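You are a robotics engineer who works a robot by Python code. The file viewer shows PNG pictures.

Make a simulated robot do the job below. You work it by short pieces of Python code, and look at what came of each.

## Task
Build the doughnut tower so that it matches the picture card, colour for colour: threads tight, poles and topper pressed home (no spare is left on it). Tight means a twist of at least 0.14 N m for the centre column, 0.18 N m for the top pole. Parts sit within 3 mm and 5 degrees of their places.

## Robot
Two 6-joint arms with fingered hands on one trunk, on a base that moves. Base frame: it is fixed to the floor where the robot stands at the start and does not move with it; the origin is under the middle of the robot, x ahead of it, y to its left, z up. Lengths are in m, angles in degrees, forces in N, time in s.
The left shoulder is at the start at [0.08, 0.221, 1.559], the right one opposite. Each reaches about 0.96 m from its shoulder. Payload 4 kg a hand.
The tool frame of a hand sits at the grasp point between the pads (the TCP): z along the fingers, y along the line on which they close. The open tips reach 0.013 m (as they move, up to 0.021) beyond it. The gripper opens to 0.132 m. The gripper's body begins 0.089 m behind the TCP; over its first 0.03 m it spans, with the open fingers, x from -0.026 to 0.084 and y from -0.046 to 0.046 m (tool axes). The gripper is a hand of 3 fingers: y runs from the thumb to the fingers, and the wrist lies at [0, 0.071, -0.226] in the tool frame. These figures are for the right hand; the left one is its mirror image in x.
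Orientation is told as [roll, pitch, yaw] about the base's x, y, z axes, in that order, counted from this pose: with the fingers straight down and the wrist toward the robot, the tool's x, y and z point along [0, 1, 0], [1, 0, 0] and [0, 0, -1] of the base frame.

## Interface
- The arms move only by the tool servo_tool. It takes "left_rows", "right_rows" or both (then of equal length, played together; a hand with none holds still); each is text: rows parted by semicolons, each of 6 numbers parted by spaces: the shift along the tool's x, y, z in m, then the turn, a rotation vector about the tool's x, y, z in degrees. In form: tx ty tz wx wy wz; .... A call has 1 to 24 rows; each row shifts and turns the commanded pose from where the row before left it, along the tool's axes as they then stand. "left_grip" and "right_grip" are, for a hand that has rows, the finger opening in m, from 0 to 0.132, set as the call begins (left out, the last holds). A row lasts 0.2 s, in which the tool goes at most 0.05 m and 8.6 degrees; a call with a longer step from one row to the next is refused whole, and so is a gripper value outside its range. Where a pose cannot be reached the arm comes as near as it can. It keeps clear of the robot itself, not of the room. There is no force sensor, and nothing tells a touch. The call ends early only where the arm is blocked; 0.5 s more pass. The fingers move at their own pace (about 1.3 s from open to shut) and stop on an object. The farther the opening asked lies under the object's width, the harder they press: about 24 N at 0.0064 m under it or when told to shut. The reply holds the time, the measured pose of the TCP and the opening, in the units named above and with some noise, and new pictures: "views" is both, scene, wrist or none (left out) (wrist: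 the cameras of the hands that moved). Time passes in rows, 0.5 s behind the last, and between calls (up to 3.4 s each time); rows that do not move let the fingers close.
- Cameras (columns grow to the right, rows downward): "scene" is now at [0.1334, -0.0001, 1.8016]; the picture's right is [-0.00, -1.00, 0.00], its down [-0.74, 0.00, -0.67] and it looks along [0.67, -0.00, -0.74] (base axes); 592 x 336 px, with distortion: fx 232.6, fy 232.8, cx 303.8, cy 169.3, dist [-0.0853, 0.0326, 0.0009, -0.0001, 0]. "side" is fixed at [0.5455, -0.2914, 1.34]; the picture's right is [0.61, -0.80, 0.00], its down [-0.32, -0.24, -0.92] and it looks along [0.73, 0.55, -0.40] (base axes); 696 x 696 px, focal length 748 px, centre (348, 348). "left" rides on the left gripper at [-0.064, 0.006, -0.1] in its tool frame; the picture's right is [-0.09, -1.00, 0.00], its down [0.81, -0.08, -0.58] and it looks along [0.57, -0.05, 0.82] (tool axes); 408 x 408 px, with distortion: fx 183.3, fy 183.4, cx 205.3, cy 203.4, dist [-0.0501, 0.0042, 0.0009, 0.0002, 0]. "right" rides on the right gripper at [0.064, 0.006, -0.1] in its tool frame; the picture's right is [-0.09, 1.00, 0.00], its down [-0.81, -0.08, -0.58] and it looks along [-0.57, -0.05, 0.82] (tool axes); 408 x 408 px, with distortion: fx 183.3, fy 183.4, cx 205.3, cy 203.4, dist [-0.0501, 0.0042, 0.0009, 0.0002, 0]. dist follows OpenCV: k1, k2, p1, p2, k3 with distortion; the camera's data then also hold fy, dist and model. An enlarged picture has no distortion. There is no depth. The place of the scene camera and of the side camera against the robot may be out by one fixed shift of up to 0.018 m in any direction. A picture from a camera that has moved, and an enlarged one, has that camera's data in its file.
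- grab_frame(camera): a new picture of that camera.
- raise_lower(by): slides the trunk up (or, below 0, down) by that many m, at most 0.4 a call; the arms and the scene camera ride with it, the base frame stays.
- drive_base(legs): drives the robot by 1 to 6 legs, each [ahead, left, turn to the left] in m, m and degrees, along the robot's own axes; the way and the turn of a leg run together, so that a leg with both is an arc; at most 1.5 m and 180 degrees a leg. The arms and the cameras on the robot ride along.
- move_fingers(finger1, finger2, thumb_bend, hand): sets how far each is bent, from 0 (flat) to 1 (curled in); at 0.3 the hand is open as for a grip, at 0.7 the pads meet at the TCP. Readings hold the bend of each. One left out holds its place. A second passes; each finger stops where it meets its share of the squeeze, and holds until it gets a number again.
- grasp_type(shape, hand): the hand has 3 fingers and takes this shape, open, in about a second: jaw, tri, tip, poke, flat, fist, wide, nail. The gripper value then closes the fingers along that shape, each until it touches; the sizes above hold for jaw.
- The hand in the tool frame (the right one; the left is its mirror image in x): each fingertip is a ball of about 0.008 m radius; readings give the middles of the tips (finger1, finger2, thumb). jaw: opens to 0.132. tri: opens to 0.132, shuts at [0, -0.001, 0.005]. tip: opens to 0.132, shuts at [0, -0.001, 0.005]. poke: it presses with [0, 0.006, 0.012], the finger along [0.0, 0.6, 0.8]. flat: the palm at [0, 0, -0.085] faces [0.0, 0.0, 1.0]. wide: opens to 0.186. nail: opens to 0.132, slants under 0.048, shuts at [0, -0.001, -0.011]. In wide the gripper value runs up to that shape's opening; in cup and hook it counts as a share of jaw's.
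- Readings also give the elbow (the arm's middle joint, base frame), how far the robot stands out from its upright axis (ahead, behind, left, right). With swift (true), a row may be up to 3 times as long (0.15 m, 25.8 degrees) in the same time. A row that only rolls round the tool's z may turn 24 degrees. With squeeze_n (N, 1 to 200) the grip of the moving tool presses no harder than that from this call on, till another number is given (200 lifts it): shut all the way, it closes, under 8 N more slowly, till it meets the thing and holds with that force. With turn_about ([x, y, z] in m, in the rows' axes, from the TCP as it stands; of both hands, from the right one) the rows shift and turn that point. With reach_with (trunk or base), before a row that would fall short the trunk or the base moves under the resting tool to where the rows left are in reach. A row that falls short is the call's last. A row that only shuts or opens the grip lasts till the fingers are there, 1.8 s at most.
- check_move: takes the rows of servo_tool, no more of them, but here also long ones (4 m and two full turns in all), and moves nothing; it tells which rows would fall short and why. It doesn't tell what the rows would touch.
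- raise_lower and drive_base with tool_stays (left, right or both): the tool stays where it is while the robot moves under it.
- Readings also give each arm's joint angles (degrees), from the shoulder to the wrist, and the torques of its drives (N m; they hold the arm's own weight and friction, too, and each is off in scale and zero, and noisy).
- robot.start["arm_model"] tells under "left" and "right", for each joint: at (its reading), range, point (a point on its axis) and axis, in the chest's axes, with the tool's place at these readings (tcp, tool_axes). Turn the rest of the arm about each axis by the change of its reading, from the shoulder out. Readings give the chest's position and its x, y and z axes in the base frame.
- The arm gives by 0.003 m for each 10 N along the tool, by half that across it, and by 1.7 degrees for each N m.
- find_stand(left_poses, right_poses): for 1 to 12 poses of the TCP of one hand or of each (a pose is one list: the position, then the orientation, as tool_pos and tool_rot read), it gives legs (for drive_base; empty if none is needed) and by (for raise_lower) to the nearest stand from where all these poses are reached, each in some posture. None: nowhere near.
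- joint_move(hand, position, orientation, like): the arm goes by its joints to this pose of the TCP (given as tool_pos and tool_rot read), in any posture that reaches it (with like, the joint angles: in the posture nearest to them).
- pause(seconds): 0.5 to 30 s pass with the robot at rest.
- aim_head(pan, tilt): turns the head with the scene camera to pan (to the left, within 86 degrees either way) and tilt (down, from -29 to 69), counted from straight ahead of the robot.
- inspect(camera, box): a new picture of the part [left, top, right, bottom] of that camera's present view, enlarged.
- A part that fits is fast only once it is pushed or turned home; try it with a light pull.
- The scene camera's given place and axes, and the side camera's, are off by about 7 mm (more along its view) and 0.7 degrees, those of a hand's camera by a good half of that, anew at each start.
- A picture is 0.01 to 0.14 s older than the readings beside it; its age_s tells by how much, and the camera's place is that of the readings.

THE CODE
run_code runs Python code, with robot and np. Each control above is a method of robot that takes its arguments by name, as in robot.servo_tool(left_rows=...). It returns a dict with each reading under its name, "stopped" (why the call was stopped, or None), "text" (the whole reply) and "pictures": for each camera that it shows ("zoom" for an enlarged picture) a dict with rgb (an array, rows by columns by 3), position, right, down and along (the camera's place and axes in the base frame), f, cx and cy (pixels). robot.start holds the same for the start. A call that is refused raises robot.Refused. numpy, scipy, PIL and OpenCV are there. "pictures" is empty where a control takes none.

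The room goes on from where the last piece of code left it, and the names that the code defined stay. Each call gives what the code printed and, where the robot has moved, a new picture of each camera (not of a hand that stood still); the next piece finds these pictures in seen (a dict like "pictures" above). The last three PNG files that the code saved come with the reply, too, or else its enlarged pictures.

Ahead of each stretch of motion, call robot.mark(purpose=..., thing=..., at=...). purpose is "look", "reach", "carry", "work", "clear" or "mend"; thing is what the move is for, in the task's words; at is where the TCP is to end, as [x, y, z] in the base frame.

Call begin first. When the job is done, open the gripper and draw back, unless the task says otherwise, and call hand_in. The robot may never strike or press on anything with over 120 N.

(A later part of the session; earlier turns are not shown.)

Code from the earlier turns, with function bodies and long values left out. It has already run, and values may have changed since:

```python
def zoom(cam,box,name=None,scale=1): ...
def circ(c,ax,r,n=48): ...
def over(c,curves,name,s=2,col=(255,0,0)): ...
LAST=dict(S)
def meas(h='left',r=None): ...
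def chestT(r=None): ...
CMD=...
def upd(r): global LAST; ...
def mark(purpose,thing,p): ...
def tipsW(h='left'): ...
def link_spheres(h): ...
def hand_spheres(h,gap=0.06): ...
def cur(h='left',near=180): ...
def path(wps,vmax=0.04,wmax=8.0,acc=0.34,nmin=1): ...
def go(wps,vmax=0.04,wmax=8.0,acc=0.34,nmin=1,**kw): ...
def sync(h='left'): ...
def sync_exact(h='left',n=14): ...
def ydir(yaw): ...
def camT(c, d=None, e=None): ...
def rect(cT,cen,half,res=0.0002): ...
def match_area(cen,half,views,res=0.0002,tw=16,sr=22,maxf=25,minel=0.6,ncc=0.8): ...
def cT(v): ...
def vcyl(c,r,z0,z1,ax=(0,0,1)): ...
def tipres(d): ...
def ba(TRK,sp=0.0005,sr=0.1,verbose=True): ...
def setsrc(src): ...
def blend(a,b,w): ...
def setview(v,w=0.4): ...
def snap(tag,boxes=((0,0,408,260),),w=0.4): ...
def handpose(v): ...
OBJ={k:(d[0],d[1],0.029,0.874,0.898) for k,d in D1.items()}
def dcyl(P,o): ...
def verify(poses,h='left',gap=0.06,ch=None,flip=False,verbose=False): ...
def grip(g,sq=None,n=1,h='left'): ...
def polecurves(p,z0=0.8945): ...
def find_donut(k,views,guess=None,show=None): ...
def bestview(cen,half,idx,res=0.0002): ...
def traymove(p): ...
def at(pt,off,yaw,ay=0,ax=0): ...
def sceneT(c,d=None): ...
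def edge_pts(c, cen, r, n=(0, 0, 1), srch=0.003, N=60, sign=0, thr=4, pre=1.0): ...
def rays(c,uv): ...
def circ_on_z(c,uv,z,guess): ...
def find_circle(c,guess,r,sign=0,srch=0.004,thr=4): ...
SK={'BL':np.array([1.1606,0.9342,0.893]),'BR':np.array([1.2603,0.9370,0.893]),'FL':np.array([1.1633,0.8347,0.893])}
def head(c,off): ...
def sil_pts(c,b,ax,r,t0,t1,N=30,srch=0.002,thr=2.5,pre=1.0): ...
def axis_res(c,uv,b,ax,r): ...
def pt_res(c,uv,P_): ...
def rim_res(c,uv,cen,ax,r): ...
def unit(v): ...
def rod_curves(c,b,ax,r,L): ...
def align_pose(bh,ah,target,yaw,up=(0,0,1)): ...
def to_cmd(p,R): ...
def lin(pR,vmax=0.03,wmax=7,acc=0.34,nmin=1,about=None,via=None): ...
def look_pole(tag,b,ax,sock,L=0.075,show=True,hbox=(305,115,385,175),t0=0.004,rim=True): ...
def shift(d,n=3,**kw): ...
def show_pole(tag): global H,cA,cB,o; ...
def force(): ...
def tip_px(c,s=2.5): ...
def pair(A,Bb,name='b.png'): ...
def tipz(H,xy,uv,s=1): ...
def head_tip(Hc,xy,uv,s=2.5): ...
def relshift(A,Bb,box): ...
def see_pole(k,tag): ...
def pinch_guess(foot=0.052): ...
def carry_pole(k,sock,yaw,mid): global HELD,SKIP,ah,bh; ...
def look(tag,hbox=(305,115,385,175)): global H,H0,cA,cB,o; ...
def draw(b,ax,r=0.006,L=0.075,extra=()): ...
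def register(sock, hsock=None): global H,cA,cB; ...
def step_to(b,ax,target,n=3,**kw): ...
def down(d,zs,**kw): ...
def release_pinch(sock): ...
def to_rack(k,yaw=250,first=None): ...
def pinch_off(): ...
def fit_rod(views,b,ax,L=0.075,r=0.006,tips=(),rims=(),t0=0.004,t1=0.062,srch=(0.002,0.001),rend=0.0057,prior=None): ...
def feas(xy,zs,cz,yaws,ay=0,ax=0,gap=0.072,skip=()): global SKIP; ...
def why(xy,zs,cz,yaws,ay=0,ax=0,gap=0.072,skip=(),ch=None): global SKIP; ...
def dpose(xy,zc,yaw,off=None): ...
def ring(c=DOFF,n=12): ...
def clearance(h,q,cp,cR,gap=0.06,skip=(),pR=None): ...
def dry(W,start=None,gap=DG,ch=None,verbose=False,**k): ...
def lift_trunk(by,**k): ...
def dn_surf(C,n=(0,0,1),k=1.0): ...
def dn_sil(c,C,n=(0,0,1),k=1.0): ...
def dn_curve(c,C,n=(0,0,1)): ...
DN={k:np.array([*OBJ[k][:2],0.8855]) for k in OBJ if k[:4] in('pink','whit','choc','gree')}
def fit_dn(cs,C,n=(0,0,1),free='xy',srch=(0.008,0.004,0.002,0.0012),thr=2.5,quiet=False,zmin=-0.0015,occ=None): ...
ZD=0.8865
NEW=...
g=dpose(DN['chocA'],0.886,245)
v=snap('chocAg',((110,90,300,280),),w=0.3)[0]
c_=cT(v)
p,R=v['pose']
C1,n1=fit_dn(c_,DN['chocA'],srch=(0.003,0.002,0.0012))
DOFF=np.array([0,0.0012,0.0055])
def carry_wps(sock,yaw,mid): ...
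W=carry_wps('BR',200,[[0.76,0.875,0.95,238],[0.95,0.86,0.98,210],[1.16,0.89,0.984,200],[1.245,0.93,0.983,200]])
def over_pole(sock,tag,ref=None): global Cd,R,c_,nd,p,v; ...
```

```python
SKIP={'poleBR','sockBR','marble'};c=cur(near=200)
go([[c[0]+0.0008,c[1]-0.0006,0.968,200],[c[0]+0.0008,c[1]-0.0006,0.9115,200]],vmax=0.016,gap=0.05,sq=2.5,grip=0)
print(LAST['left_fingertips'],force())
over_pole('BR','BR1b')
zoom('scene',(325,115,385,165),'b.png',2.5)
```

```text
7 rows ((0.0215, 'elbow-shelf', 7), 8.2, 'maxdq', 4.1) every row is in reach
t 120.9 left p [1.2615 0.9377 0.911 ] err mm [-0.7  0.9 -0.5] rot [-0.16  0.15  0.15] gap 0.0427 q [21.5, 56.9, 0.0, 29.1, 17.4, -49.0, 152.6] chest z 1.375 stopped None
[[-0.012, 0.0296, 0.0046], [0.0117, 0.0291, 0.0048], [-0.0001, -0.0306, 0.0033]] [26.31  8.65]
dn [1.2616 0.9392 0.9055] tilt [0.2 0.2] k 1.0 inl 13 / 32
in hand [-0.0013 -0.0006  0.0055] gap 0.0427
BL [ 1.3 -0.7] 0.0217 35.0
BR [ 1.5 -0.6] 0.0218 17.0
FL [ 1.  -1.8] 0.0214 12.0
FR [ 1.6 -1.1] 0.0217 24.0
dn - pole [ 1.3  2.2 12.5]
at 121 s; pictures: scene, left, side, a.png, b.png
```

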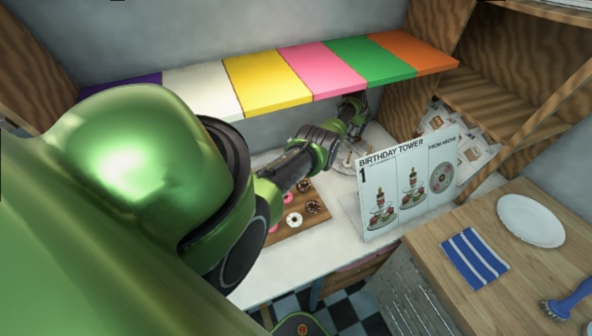

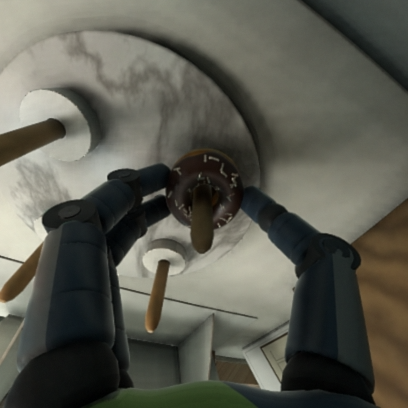

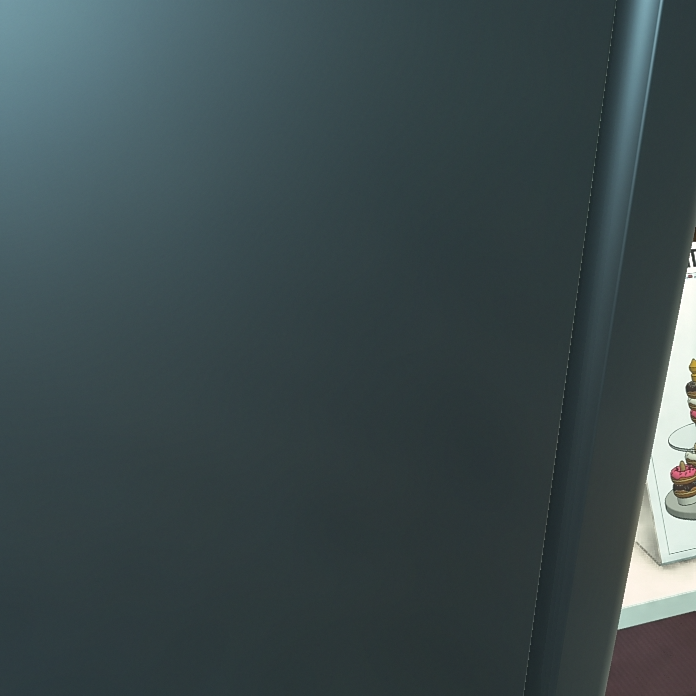

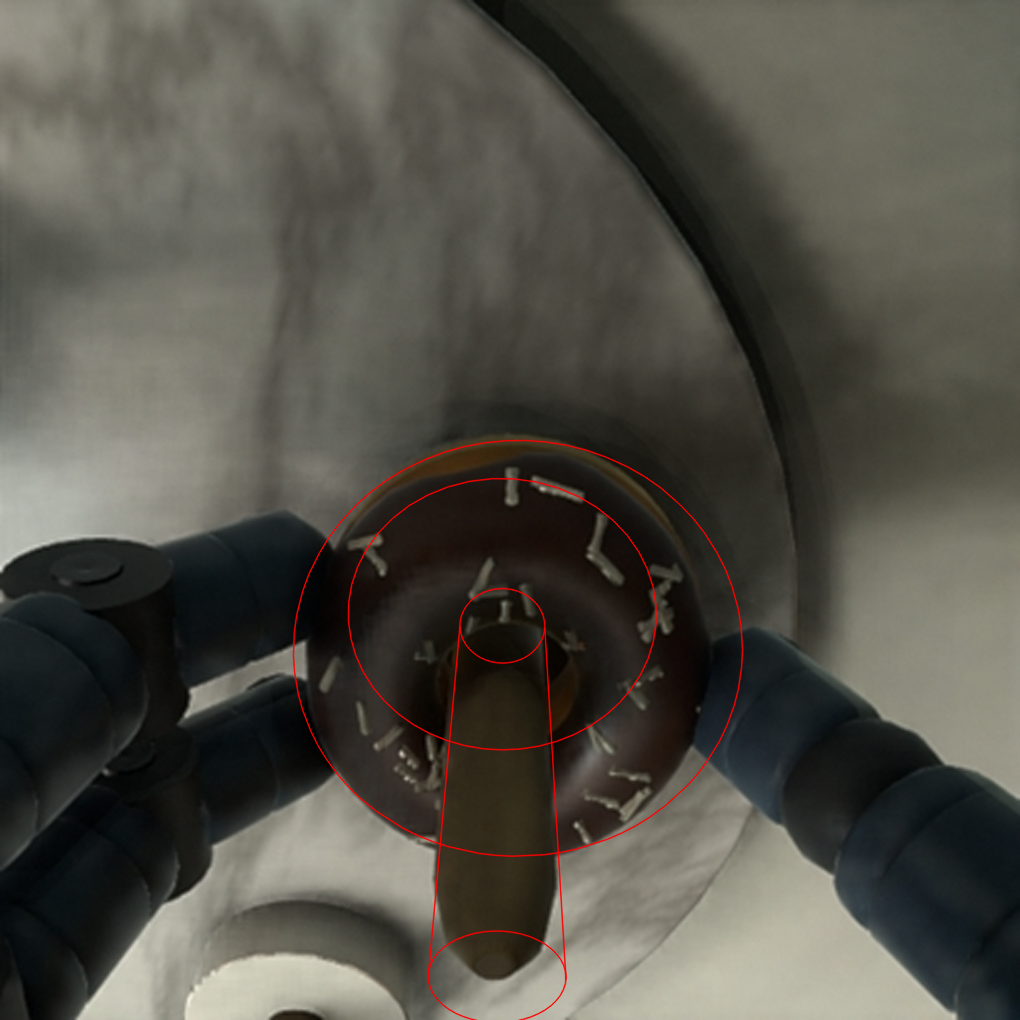

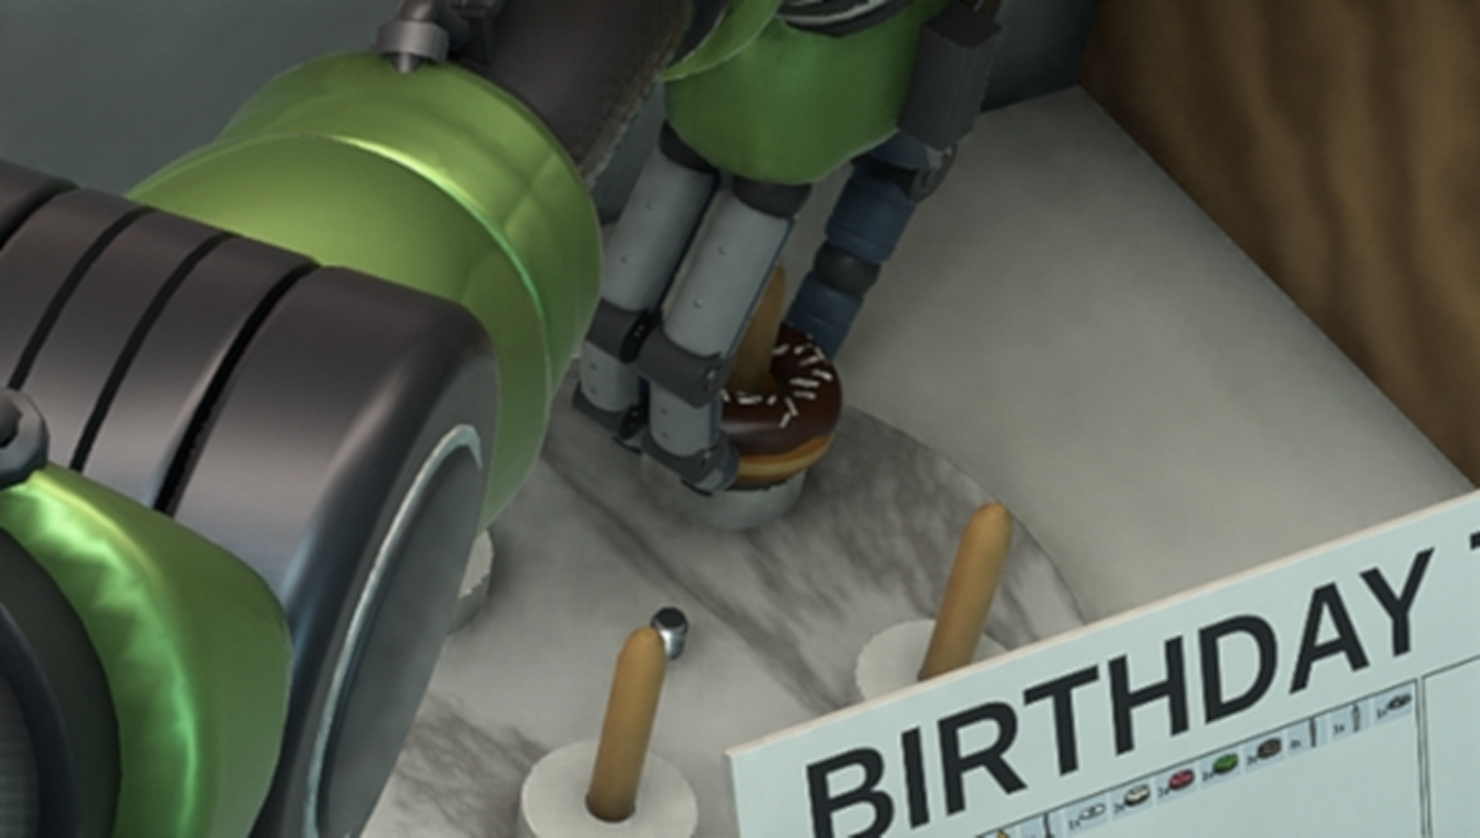

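```python
mark('clear','chocolate doughnut',CMD['left'][0]);grip(0.070)
HELD=None;OBJ['dBR']=(*SK['BR'][:2],0.029,0.893,0.918)
over_pole('BR','BR1c')
```

```text
t 122.3 left p [1.2615 0.9377 0.9111] err mm [-0.7  0.9 -0.4] rot [-0.16  0.15  0.15] gap 0.0697 q [21.5, 56.9, 0.0, 29.1, 17.4, -49.1, 152.6] chest z 1.375 stopped None
tips [[-0.013, 0.0429, 0.0053], [0.012, 0.0435, 0.005], [0.0008, -0.0442, 0.0041]] [0.49, 0.49, 0.49]
dn [1.2602 0.939  0.9056] tilt [0.2 0.2] k 1.0 inl 30 / 40
in hand [-0.0016  0.0008  0.0055] gap 0.0697
BL [ 1.4 -0.8] 0.0217 33.0
BR [ 0.6 -0.7] 0.0221 19.0
FL [ 0.9 -0.9] 0.0225 6.0
FR [ 1.6 -1.1] 0.0217 25.0
dn - pole [-0.1  2.  12.6]
at 122 s; pictures: scene, left, side, a.png
```

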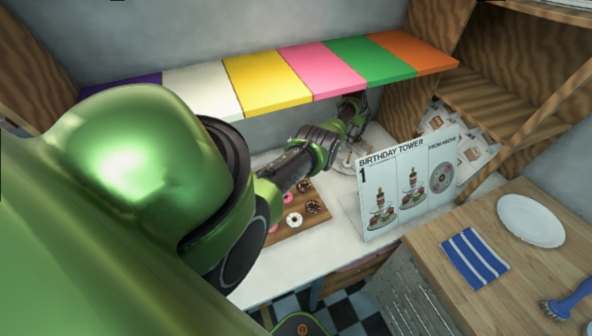

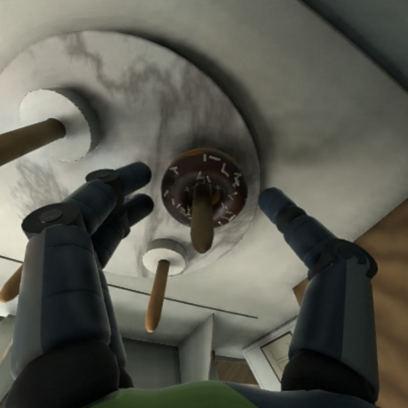

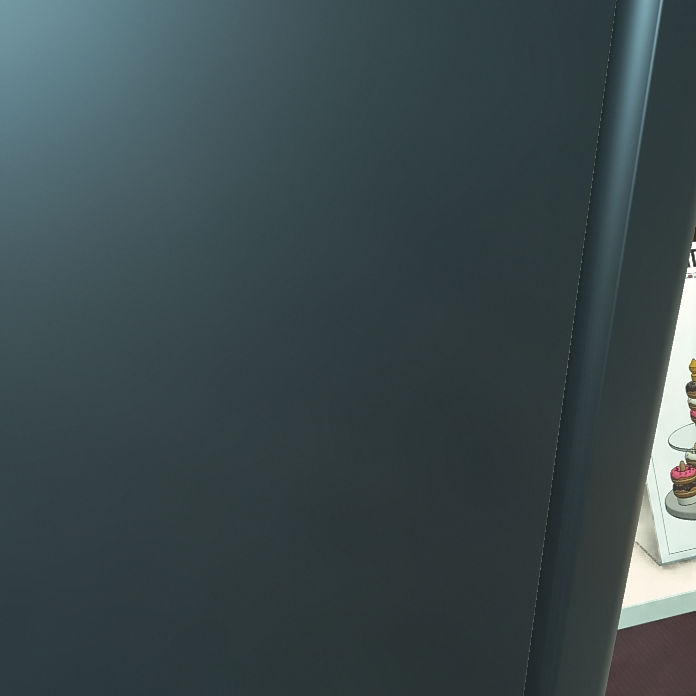

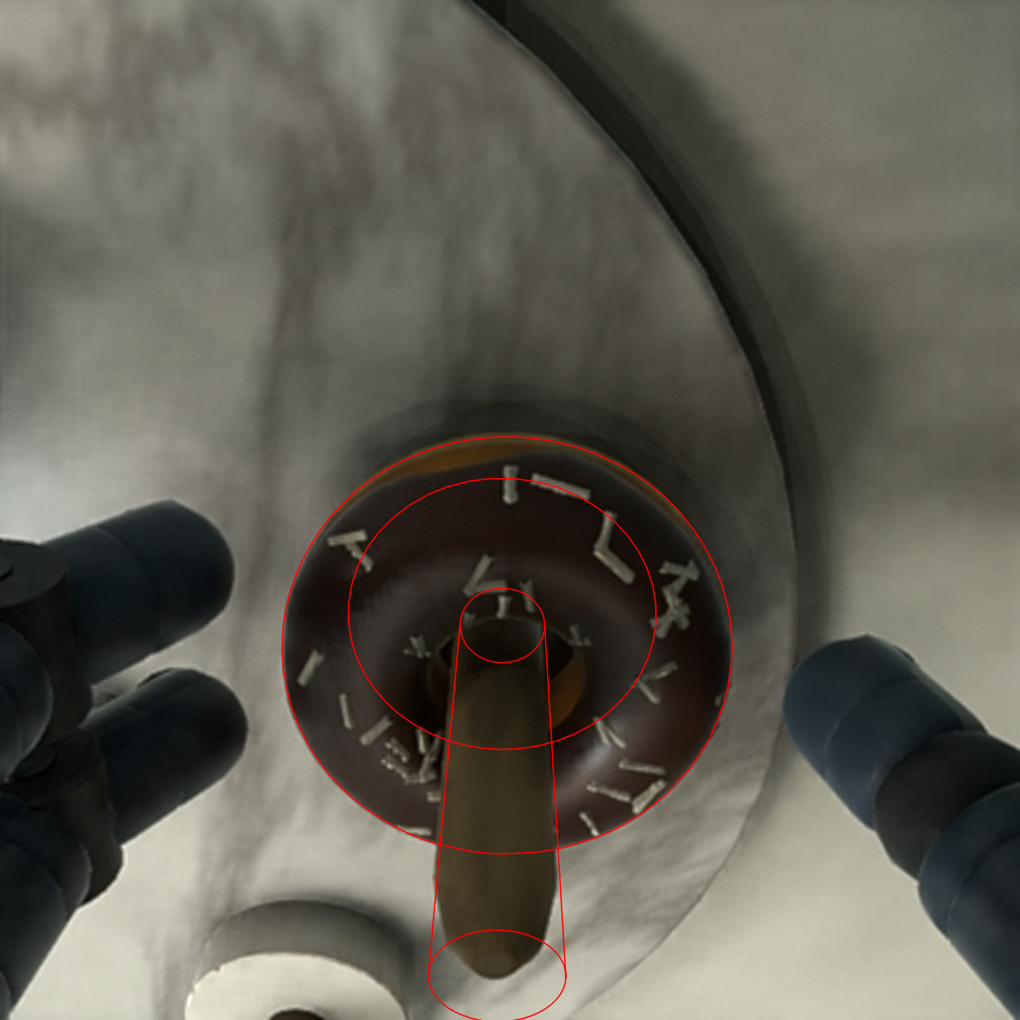

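```python
DG=0.070
def above(k,yaw,mid,z=0.922,up=0.972,name=None,dry_=False,**kw):
    global SKIP
    SKIP=set();c=cur(near=200);g=dpose(DN[k],0.886,yaw)
    W=[[c[0],c[1],min(c[2]+0.03,up-0.012),c[3]],[c[0]-0.005,c[1]-0.003,up,c[3]]]+mid+[[g[0],g[1],z,yaw]]
    if dry_: print(dry(W,gap=DG));return
    mark('reach',{'pink':'pink','choc':'chocolate','whit':'white','gree':'green'}[k[:4]]+' doughnut',g[:3]);go(W,cl=0.002,gap=DG,**kw);see_dn(k)
def see_dn(k):
    global c_,v
    v=snap(k,((95,60,315,280),),w=0.2)[0];c_=cT(v)
    C,_=fit_dn(c_,DN[k],srch=(0.005,0.003,0.002,0.0012));print('moved mm',((C-DN[k])*1000).round(1));DN[k]=C;OBJ[k]=(*C[:2],0.029,0.874,0.899)
    over(c_,[dn_curve(c_,DN[j]) for j in DN if j in OBJ and np.linalg.norm(DN[j]-C)<0.12],'a.png',2.5)
mid=[[1.16,0.885,0.974,200],[0.98,0.815,0.965,208],[0.89,0.79,0.945,220]]
above('pinkC',223,mid,dry_=True);above('pinkC',223,mid)
```

```text
(15, ((0.0058, 'fing-dBR', 1), 7.9, 'maxdq', 15.0))
15 rows ((0.0058, 'fing-dBR', 1), 7.9, 'maxdq', 15.0) every row is in reach
t 126.6 left p [0.8692 0.7829 0.9227] err mm [-1.5 -0.9  0.7] rot [-0.   -0.    0.15] gap 0.0695 q [43.4, -8.1, 0.0, 130.5, 12.4, -84.2, 163.7] chest z 1.374 stopped None
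dn [0.867  0.781  0.8865] tilt [0. 0.] k 1.0 inl 41 / 48
moved mm [-2.8 -2.   0. ]
at 127 s; pictures: scene, left, side, a.png
```

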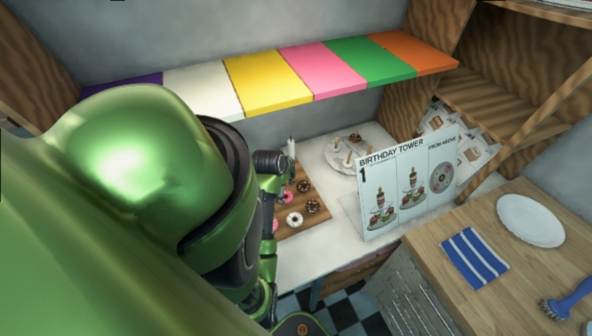

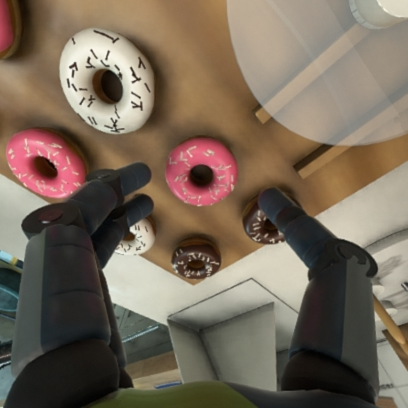

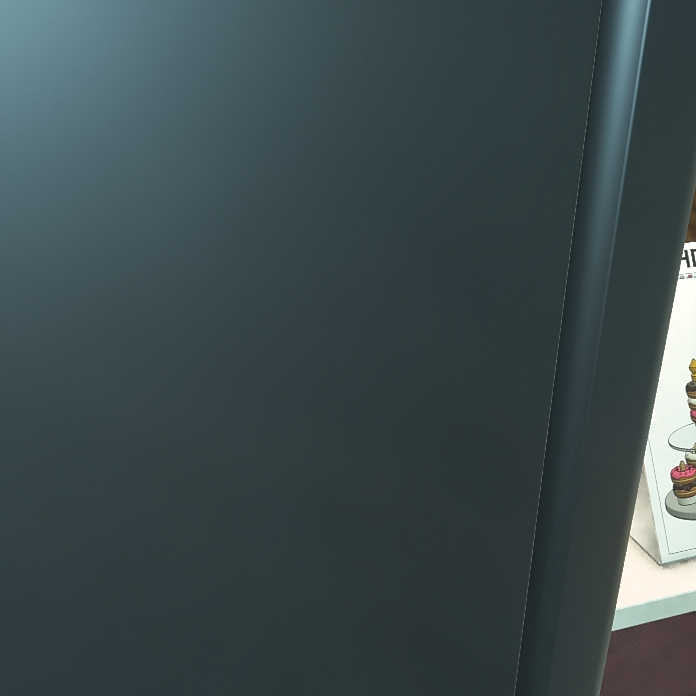

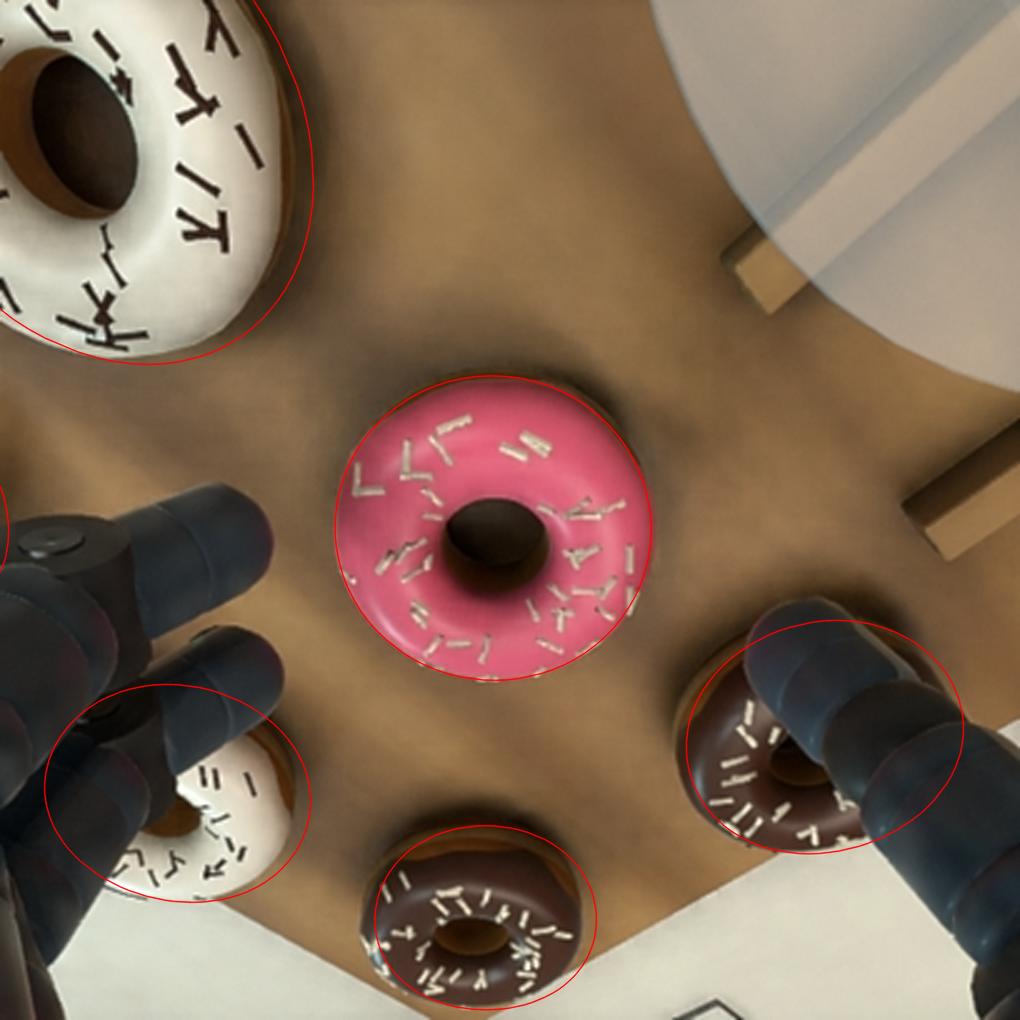

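```python
for k in('whiteB','pinkD','whiteC','chocC','chocB'):
    DN[k]=DN[k]+[-0.0028,-0.002,0];OBJ[k]=(*DN[k][:2],0.029,0.874,0.899)
def pick_dn(k,yaw,cl=0.001,bias=(0,0)):
    global HELD,SKIP
    p,_=meas();e=(p-CMD['left'][0])[:2]*0.6;g=dpose(DN[k],0.8855,yaw);g[0]+=bias[0]-e[0];g[1]+=bias[1]-e[1];SKIP=set()
    go([[g[0],g[1],0.908,yaw],g],vmax=0.02,cl=cl,gap=DG)
def close_dn(k):
    global HELD,c_,v
    t0=LAST['t'];grip(0,3)
    v=snap(k+'g',((110,90,300,280),),w=0.3)[0];c_=cT(v);p,R=v['pose'];print('close time',LAST['t']-t0)
    over(c_,[dn_curve(c_,p+R@DOFF)],'a.png',2.5);HELD=ring(DOFF);OBJ.pop(k)
pick_dn('pinkC',223);close_dn('pinkC')
```

```text
4 rows ((0.0055, 'fing-pinkC', 4), 8.2, 'maxdq', 1.9) every row is in reach
t 127.8 left p [0.8699 0.7825 0.8913] err mm [1.1 0.1 0.3] rot [-0.   -0.    0.15] gap 0.0695 q [43.5, -10.3, 0.0, 126.9, 12.6, -78.5, 162.3] chest z 1.374 stopped None
t 129.2 left p [0.8698 0.7824 0.8913] err mm [1.  0.1 0.3] rot [-0.   -0.    0.15] gap 0.0506 q [43.5, -10.4, 0.0, 127.0, 12.6, -78.5, 162.3] chest z 1.374 stopped None
tips [[-0.0117, 0.0331, 0.0046], [0.0119, 0.0334, 0.0051], [-0.0001, -0.035, 0.0041]] [0.55, 0.55, 0.55]
close time 1.3999999999999915
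at 129 s; pictures: scene, left, side, a.png
```

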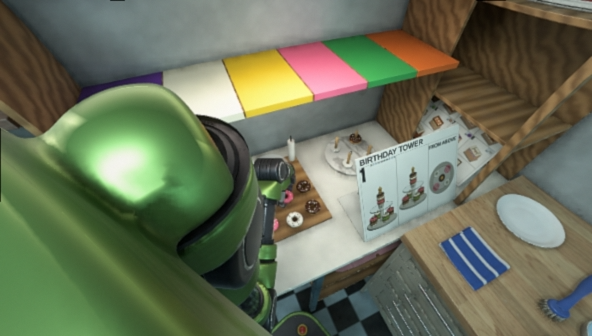

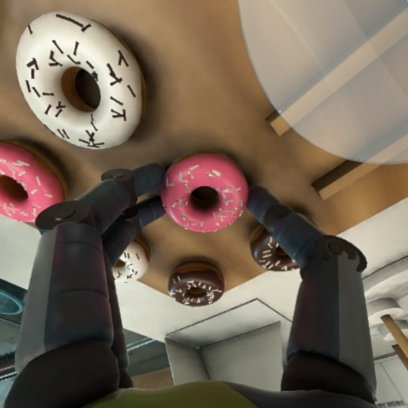

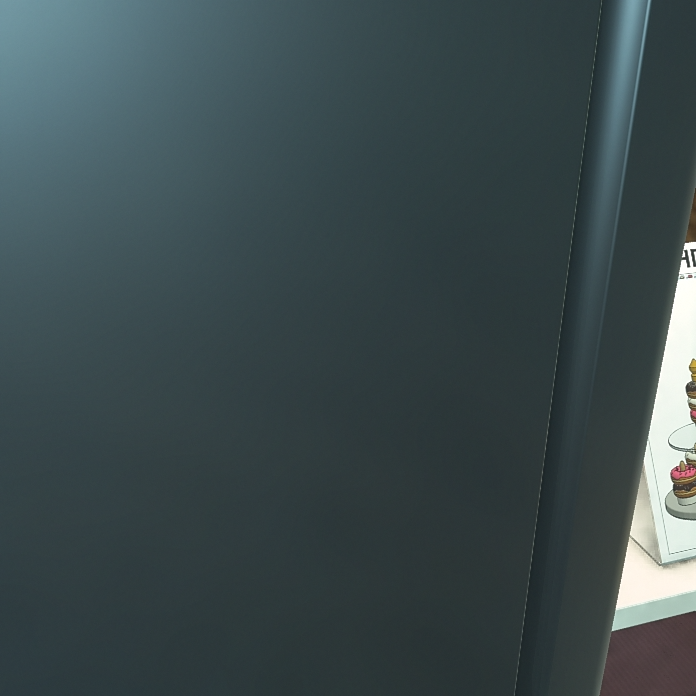

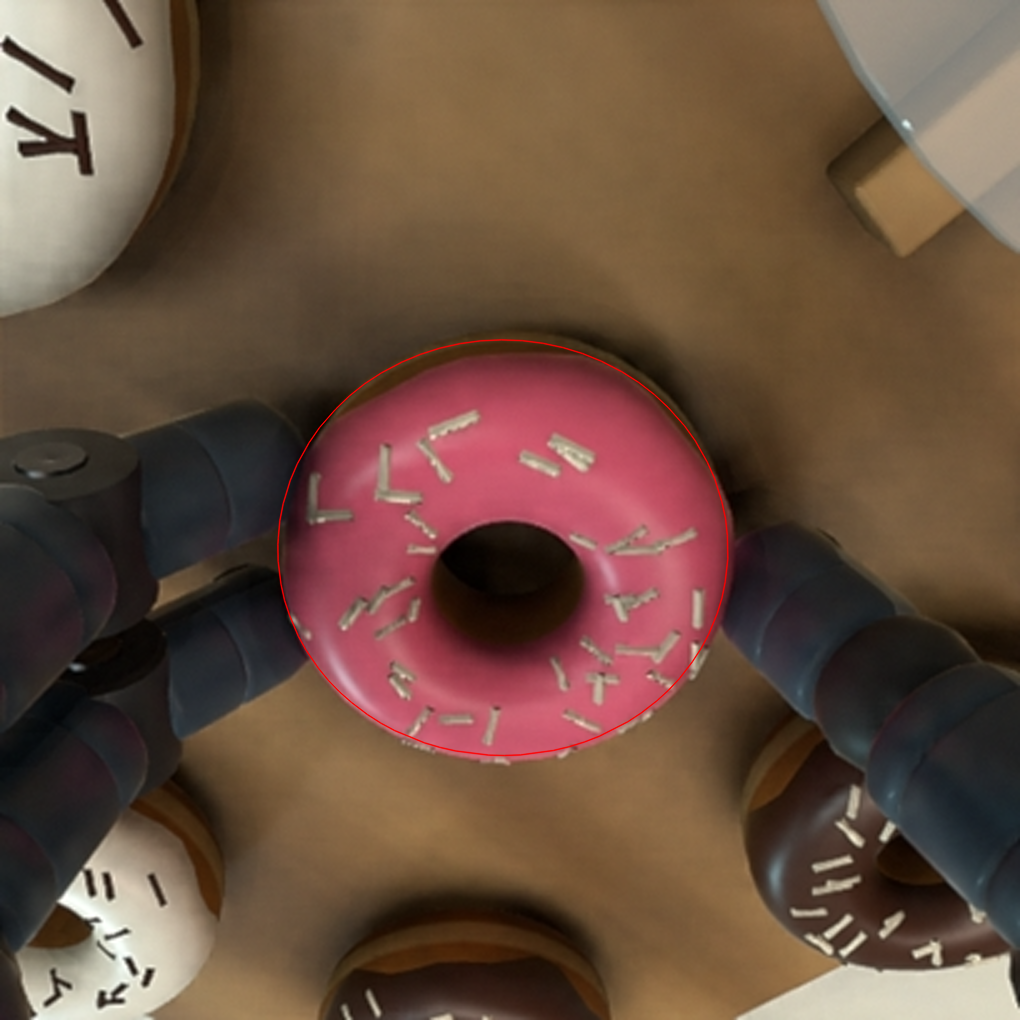

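```python
DOFF=np.array([0,0.0006,0.005]);HELD=ring(DOFF)
def carry_dn(name,sock,yaw,mid,zrest,dry_=False):
    global SKIP
    SKIP=set();W=carry_wps(sock,yaw,mid)
    if dry_: print(dry(W,gap=0.05));return
    mark('carry',name+' doughnut',dpose(SK[sock],zrest+0.0125,yaw)[:3]);go(W,gap=0.05,cl=0.003);over_pole(sock,name+sock)
carry_dn('pink','BR',200,[[0.89,0.79,0.95,219],[1.0,0.83,0.98,206],[1.16,0.89,0.984,200],[1.245,0.93,0.983,200]],0.917)
```

```text
14 rows ((0.0094, 'held-poleBR', 14), 8.2, 'maxdq', 13.1) every row is in reach
t 132.6 left p [1.261  0.9362 0.9786] err mm [ 0.1 -1.   0.6] rot [-0.07  0.19  0.25] gap 0.0482 q [21.5, 55.0, 0.0, 44.0, 14.7, -61.6, 157.1] chest z 1.375 stopped None
dn [1.2589 0.9358 0.9736] tilt [0.2 0.1] k 1.0 inl 23 / 34
in hand [-0.0003  0.0021  0.005 ] gap 0.0482
BL [1.3 0.5] 0.0217 24.0
BR [-0.3 -0.4] 0.0218 9.0
FL [0.7 1.7] 0.0226 13.0
FR [0.8 0.3] 0.0217 12.0
dn - pole [-1.4 -1.2 80.6]
at 133 s; pictures: scene, left, side, a.png
```

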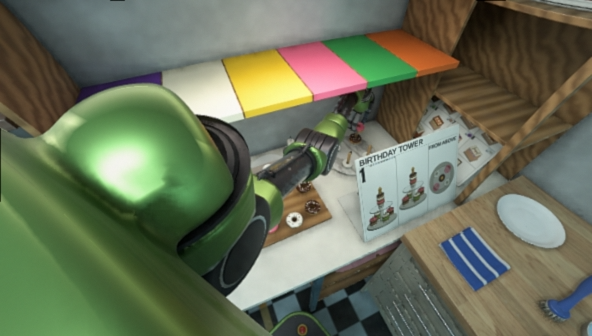

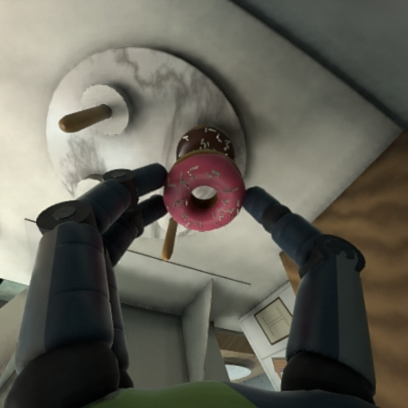

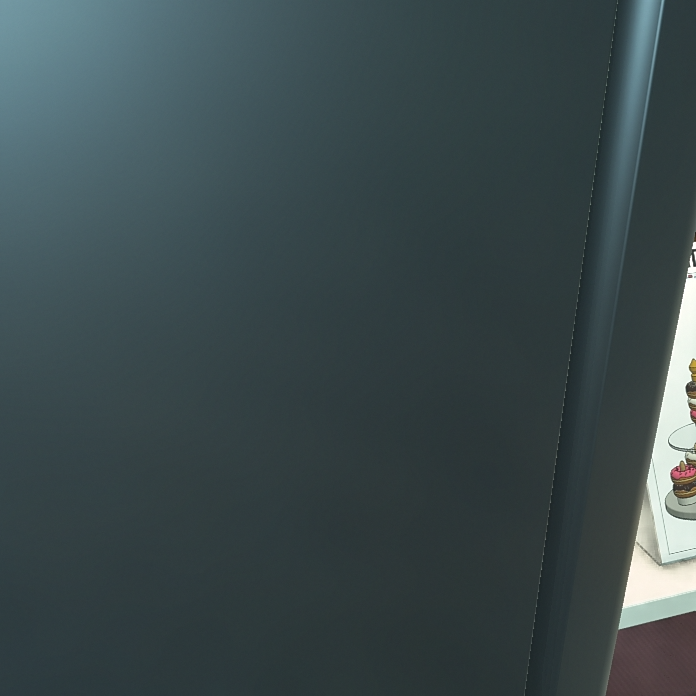

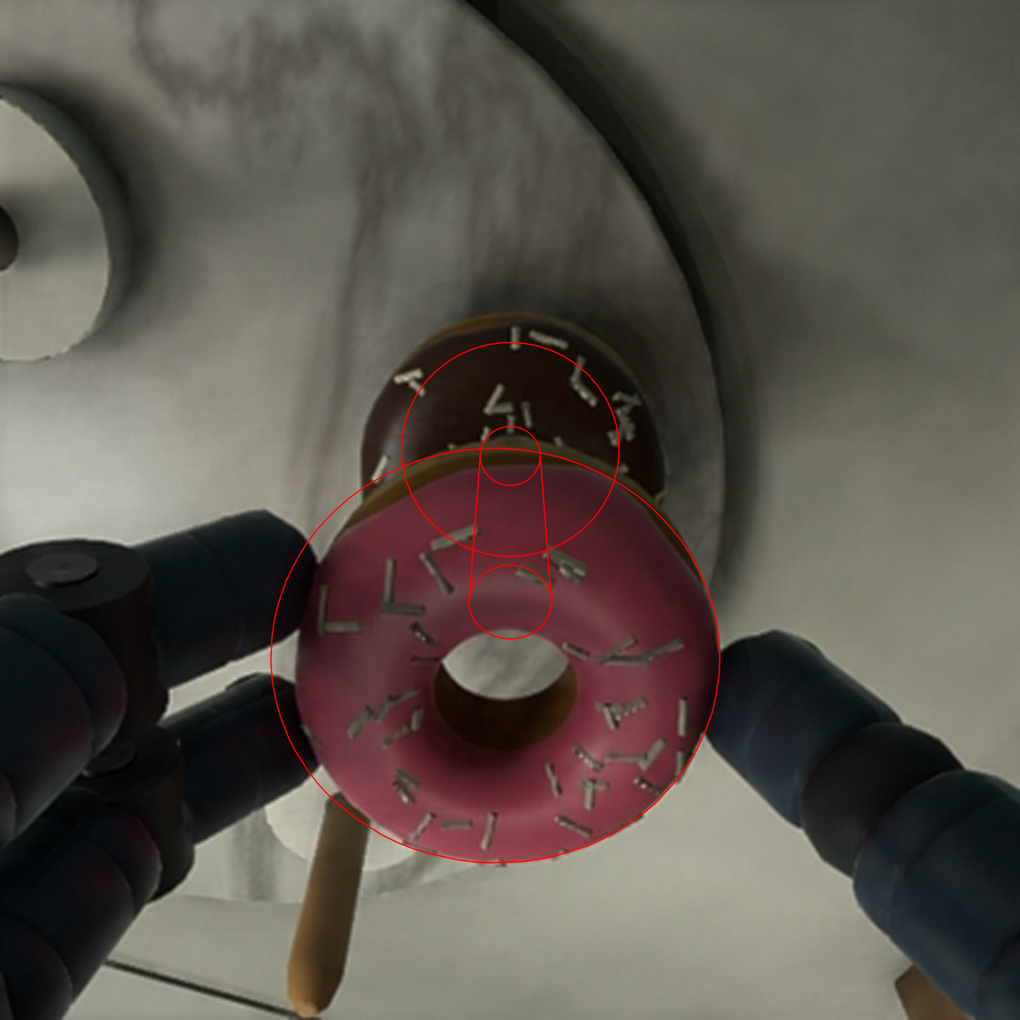

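```python
def lower_dn(sock,xy,z,tag):
    global SKIP
    SKIP={'pole'+sock,'sock'+sock,'marble','d'+sock};c=cur(near=200)
    go([[xy[0],xy[1],0.968,c[3]],[xy[0],xy[1],z,c[3]]],vmax=0.018,gap=0.05);print(force());over_pole(sock,tag)
lower_dn('BR',(1.2611,0.9359),0.9345,'BR2');zoom('scene',(325,115,385,165),'b.png',2.5)
```

```text
5 rows ((0.032, 'wrist-shelf', 1), 15.6, 'maxdq', 2.9) every row is in reach
t 134.5 left p [1.2601 0.9369 0.9337] err mm [-1.   1.  -0.8] rot [0.06 0.13 0.35] gap 0.0478 q [21.4, 55.2, 0.0, 36.3, 15.9, -54.2, 154.9] chest z 1.375 stopped None
[26.02  8.75]
dn [1.2581 0.936  0.9287] tilt [ 0.1 -0.1] k 1.0 inl 25 / 37
in hand [0.0002 0.0022 0.005 ] gap 0.0478
BL [ 2.4 -0.8] 0.0214 28.0
BR [-1.9  0.1] 0.0223 11.0
FL [-1.2 -1.8] 0.0211 12.0
FR [ 2.8 -1. ] 0.0218 27.0
dn - pole [-2.2 -1.  35.7]
at 135 s; pictures: scene, left, side, a.png, b.png
```

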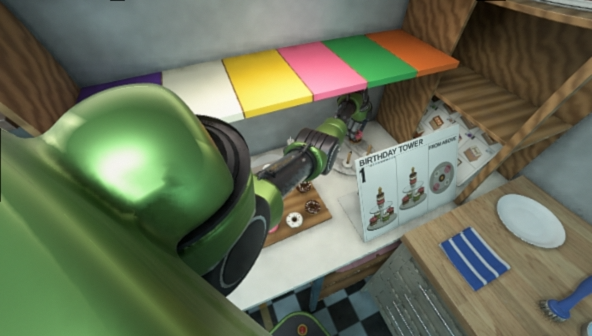

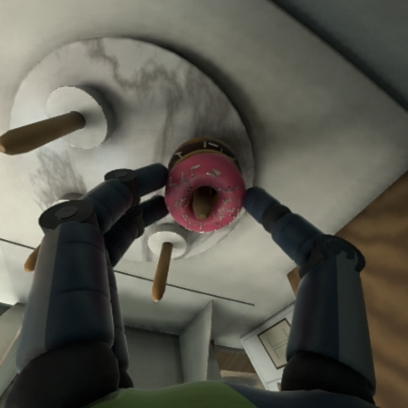

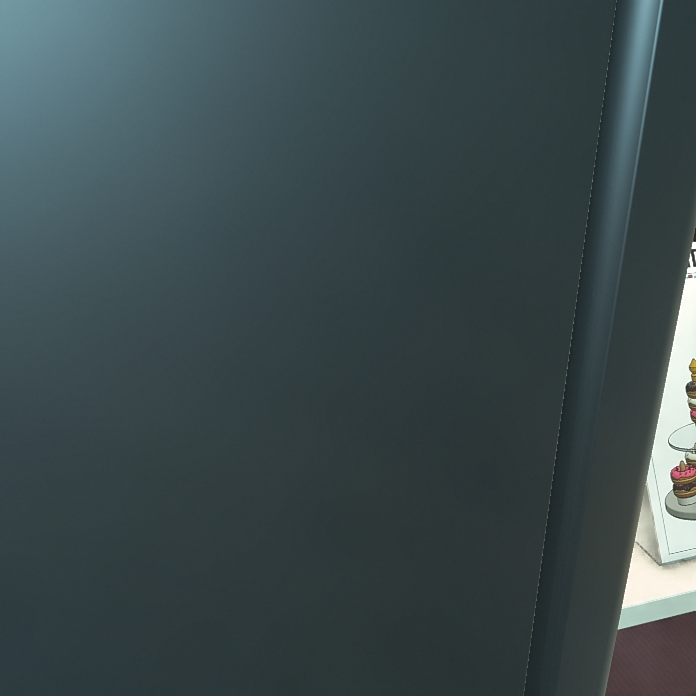

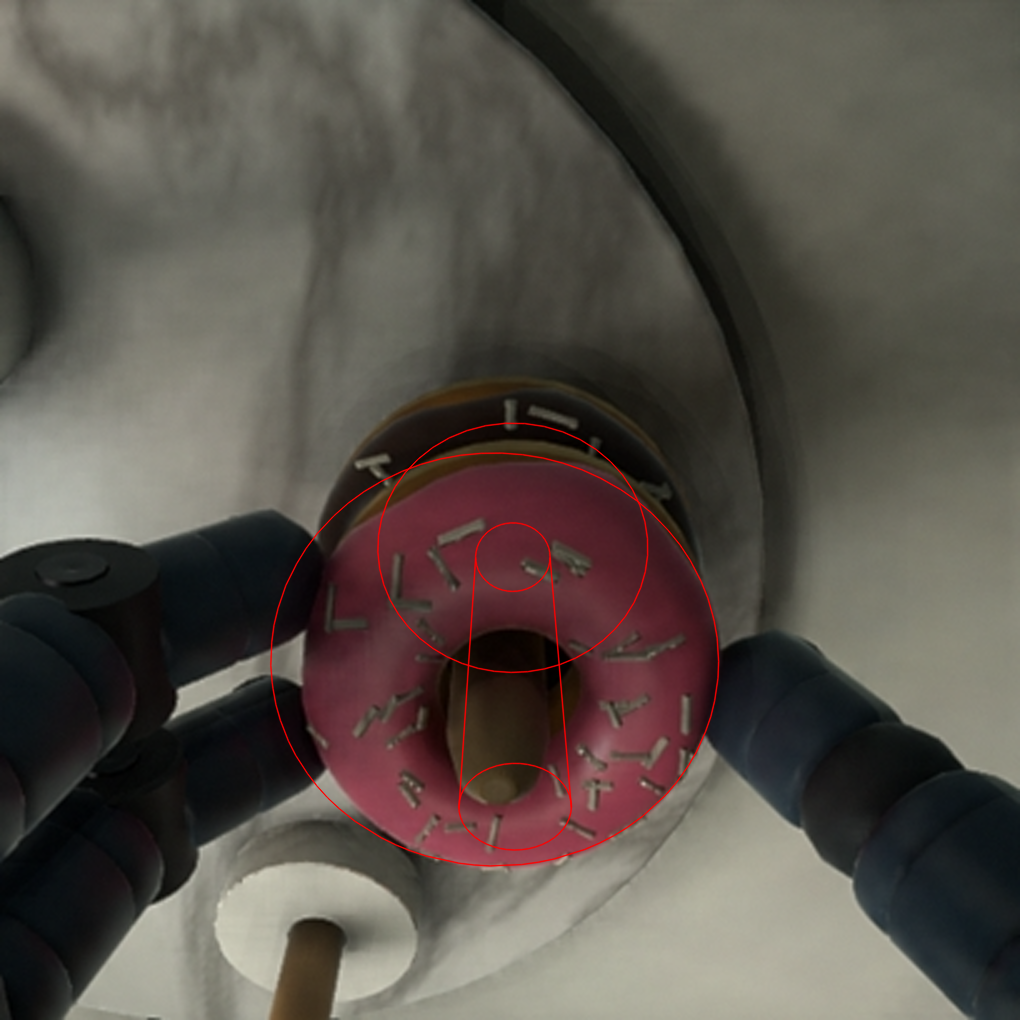

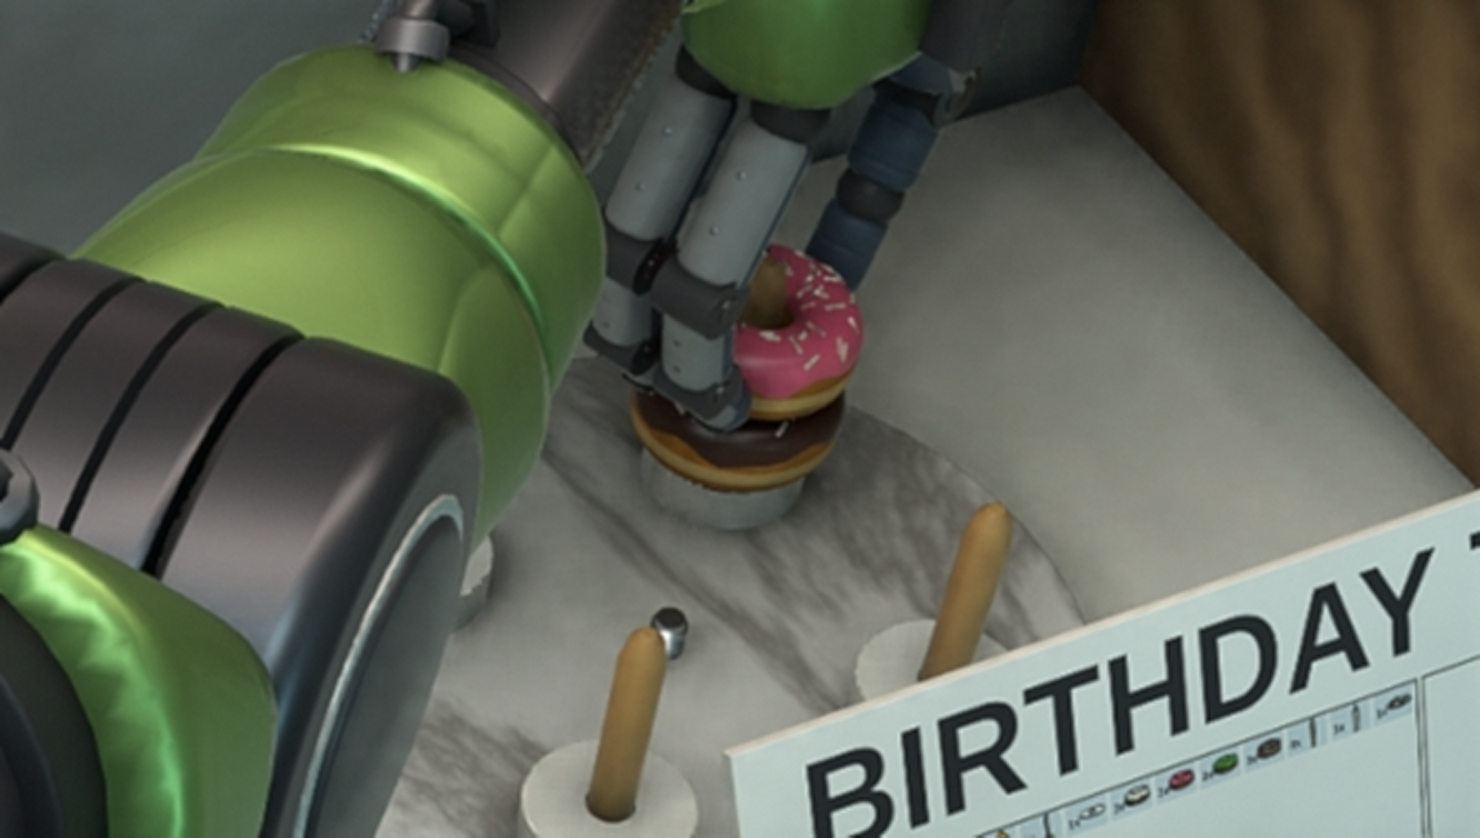

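```python
def let_go(name,sock,top):
    global HELD
    mark('clear',name+' doughnut',CMD['left'][0]);upd(robot.servo_tool(left_rows='0 0 0 0 0 0',left_grip=DG));HELD=None;OBJ['d'+sock]=(*SK[sock][:2],0.029,0.893,top)
cp_,cR_=chestT()
print(why(OBJ['chocB'],(0.891,0.93),1.375,range(160,215,8),gap=DG,skip=('chocB',)))
print(why(OBJ['greenD'],(0.891,0.93,0.96),1.435,range(225,275,8),gap=DG,skip=('greenD',)))
print(why(OBJ['greenB'],(0.891,0.93,0.96),1.435,range(210,265,8),gap=DG,skip=('greenB',)))
let_go('pink','BR',0.942)
mid=[[1.16,0.885,0.974,197],[1.0,0.815,0.955,190]]
above('chocB',188,mid,dry_=True);above('chocB',188,mid)
```

```text
160:20 fing-disc j7 | 168:24 fing-disc j11 | 176:28 fing-disc j15 | 184:34 fing-disc j19 | 192:37 held-chocC j23 | 200:36 held-chocC j21 | 208:31 fing-chocC j14
225:15 fing-greenC j1 | 233:21 fing-greenC j1 | 241:24 fing-topper j3 | 249:21 fing-topper j2 | 257:20 fing-topper j2 | 265:21 fing-greenB j1 | 273:16 fing-greenB j1
210:3 fing-topper j3 | 218:10 fing-topper j4 | 226:9 fing-whiteA j5 | 234:8 fing-whiteA j6 | 242:9 fing-whiteA j7 | 250:11 fing-whiteA j8 | 258:14 fing-greenC j10
(12, ((0.0051, 'fing-poleBR', 3), 14.8, 'maxdq', 16.9))
12 rows ((0.0051, 'fing-poleBR', 3), 14.8, 'maxdq', 16.9) every row is in reach
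t 139.4 left p [0.9478 0.7994 0.9202] err mm [-0.2  0.3 -1.8] rot [ 0.17  0.23 -0.05] gap 0.0686 q [38.9, 3.3, 0.0, 118.2, 29.3, -92.8, 139.1] chest z 1.374 stopped None
dn [0.9471 0.8002 0.8865] tilt [0. 0.] k 1.0 inl 31 / 44
moved mm [-0.3  1.2  0. ]
at 139 s; pictures: scene, left, side, a.png
```

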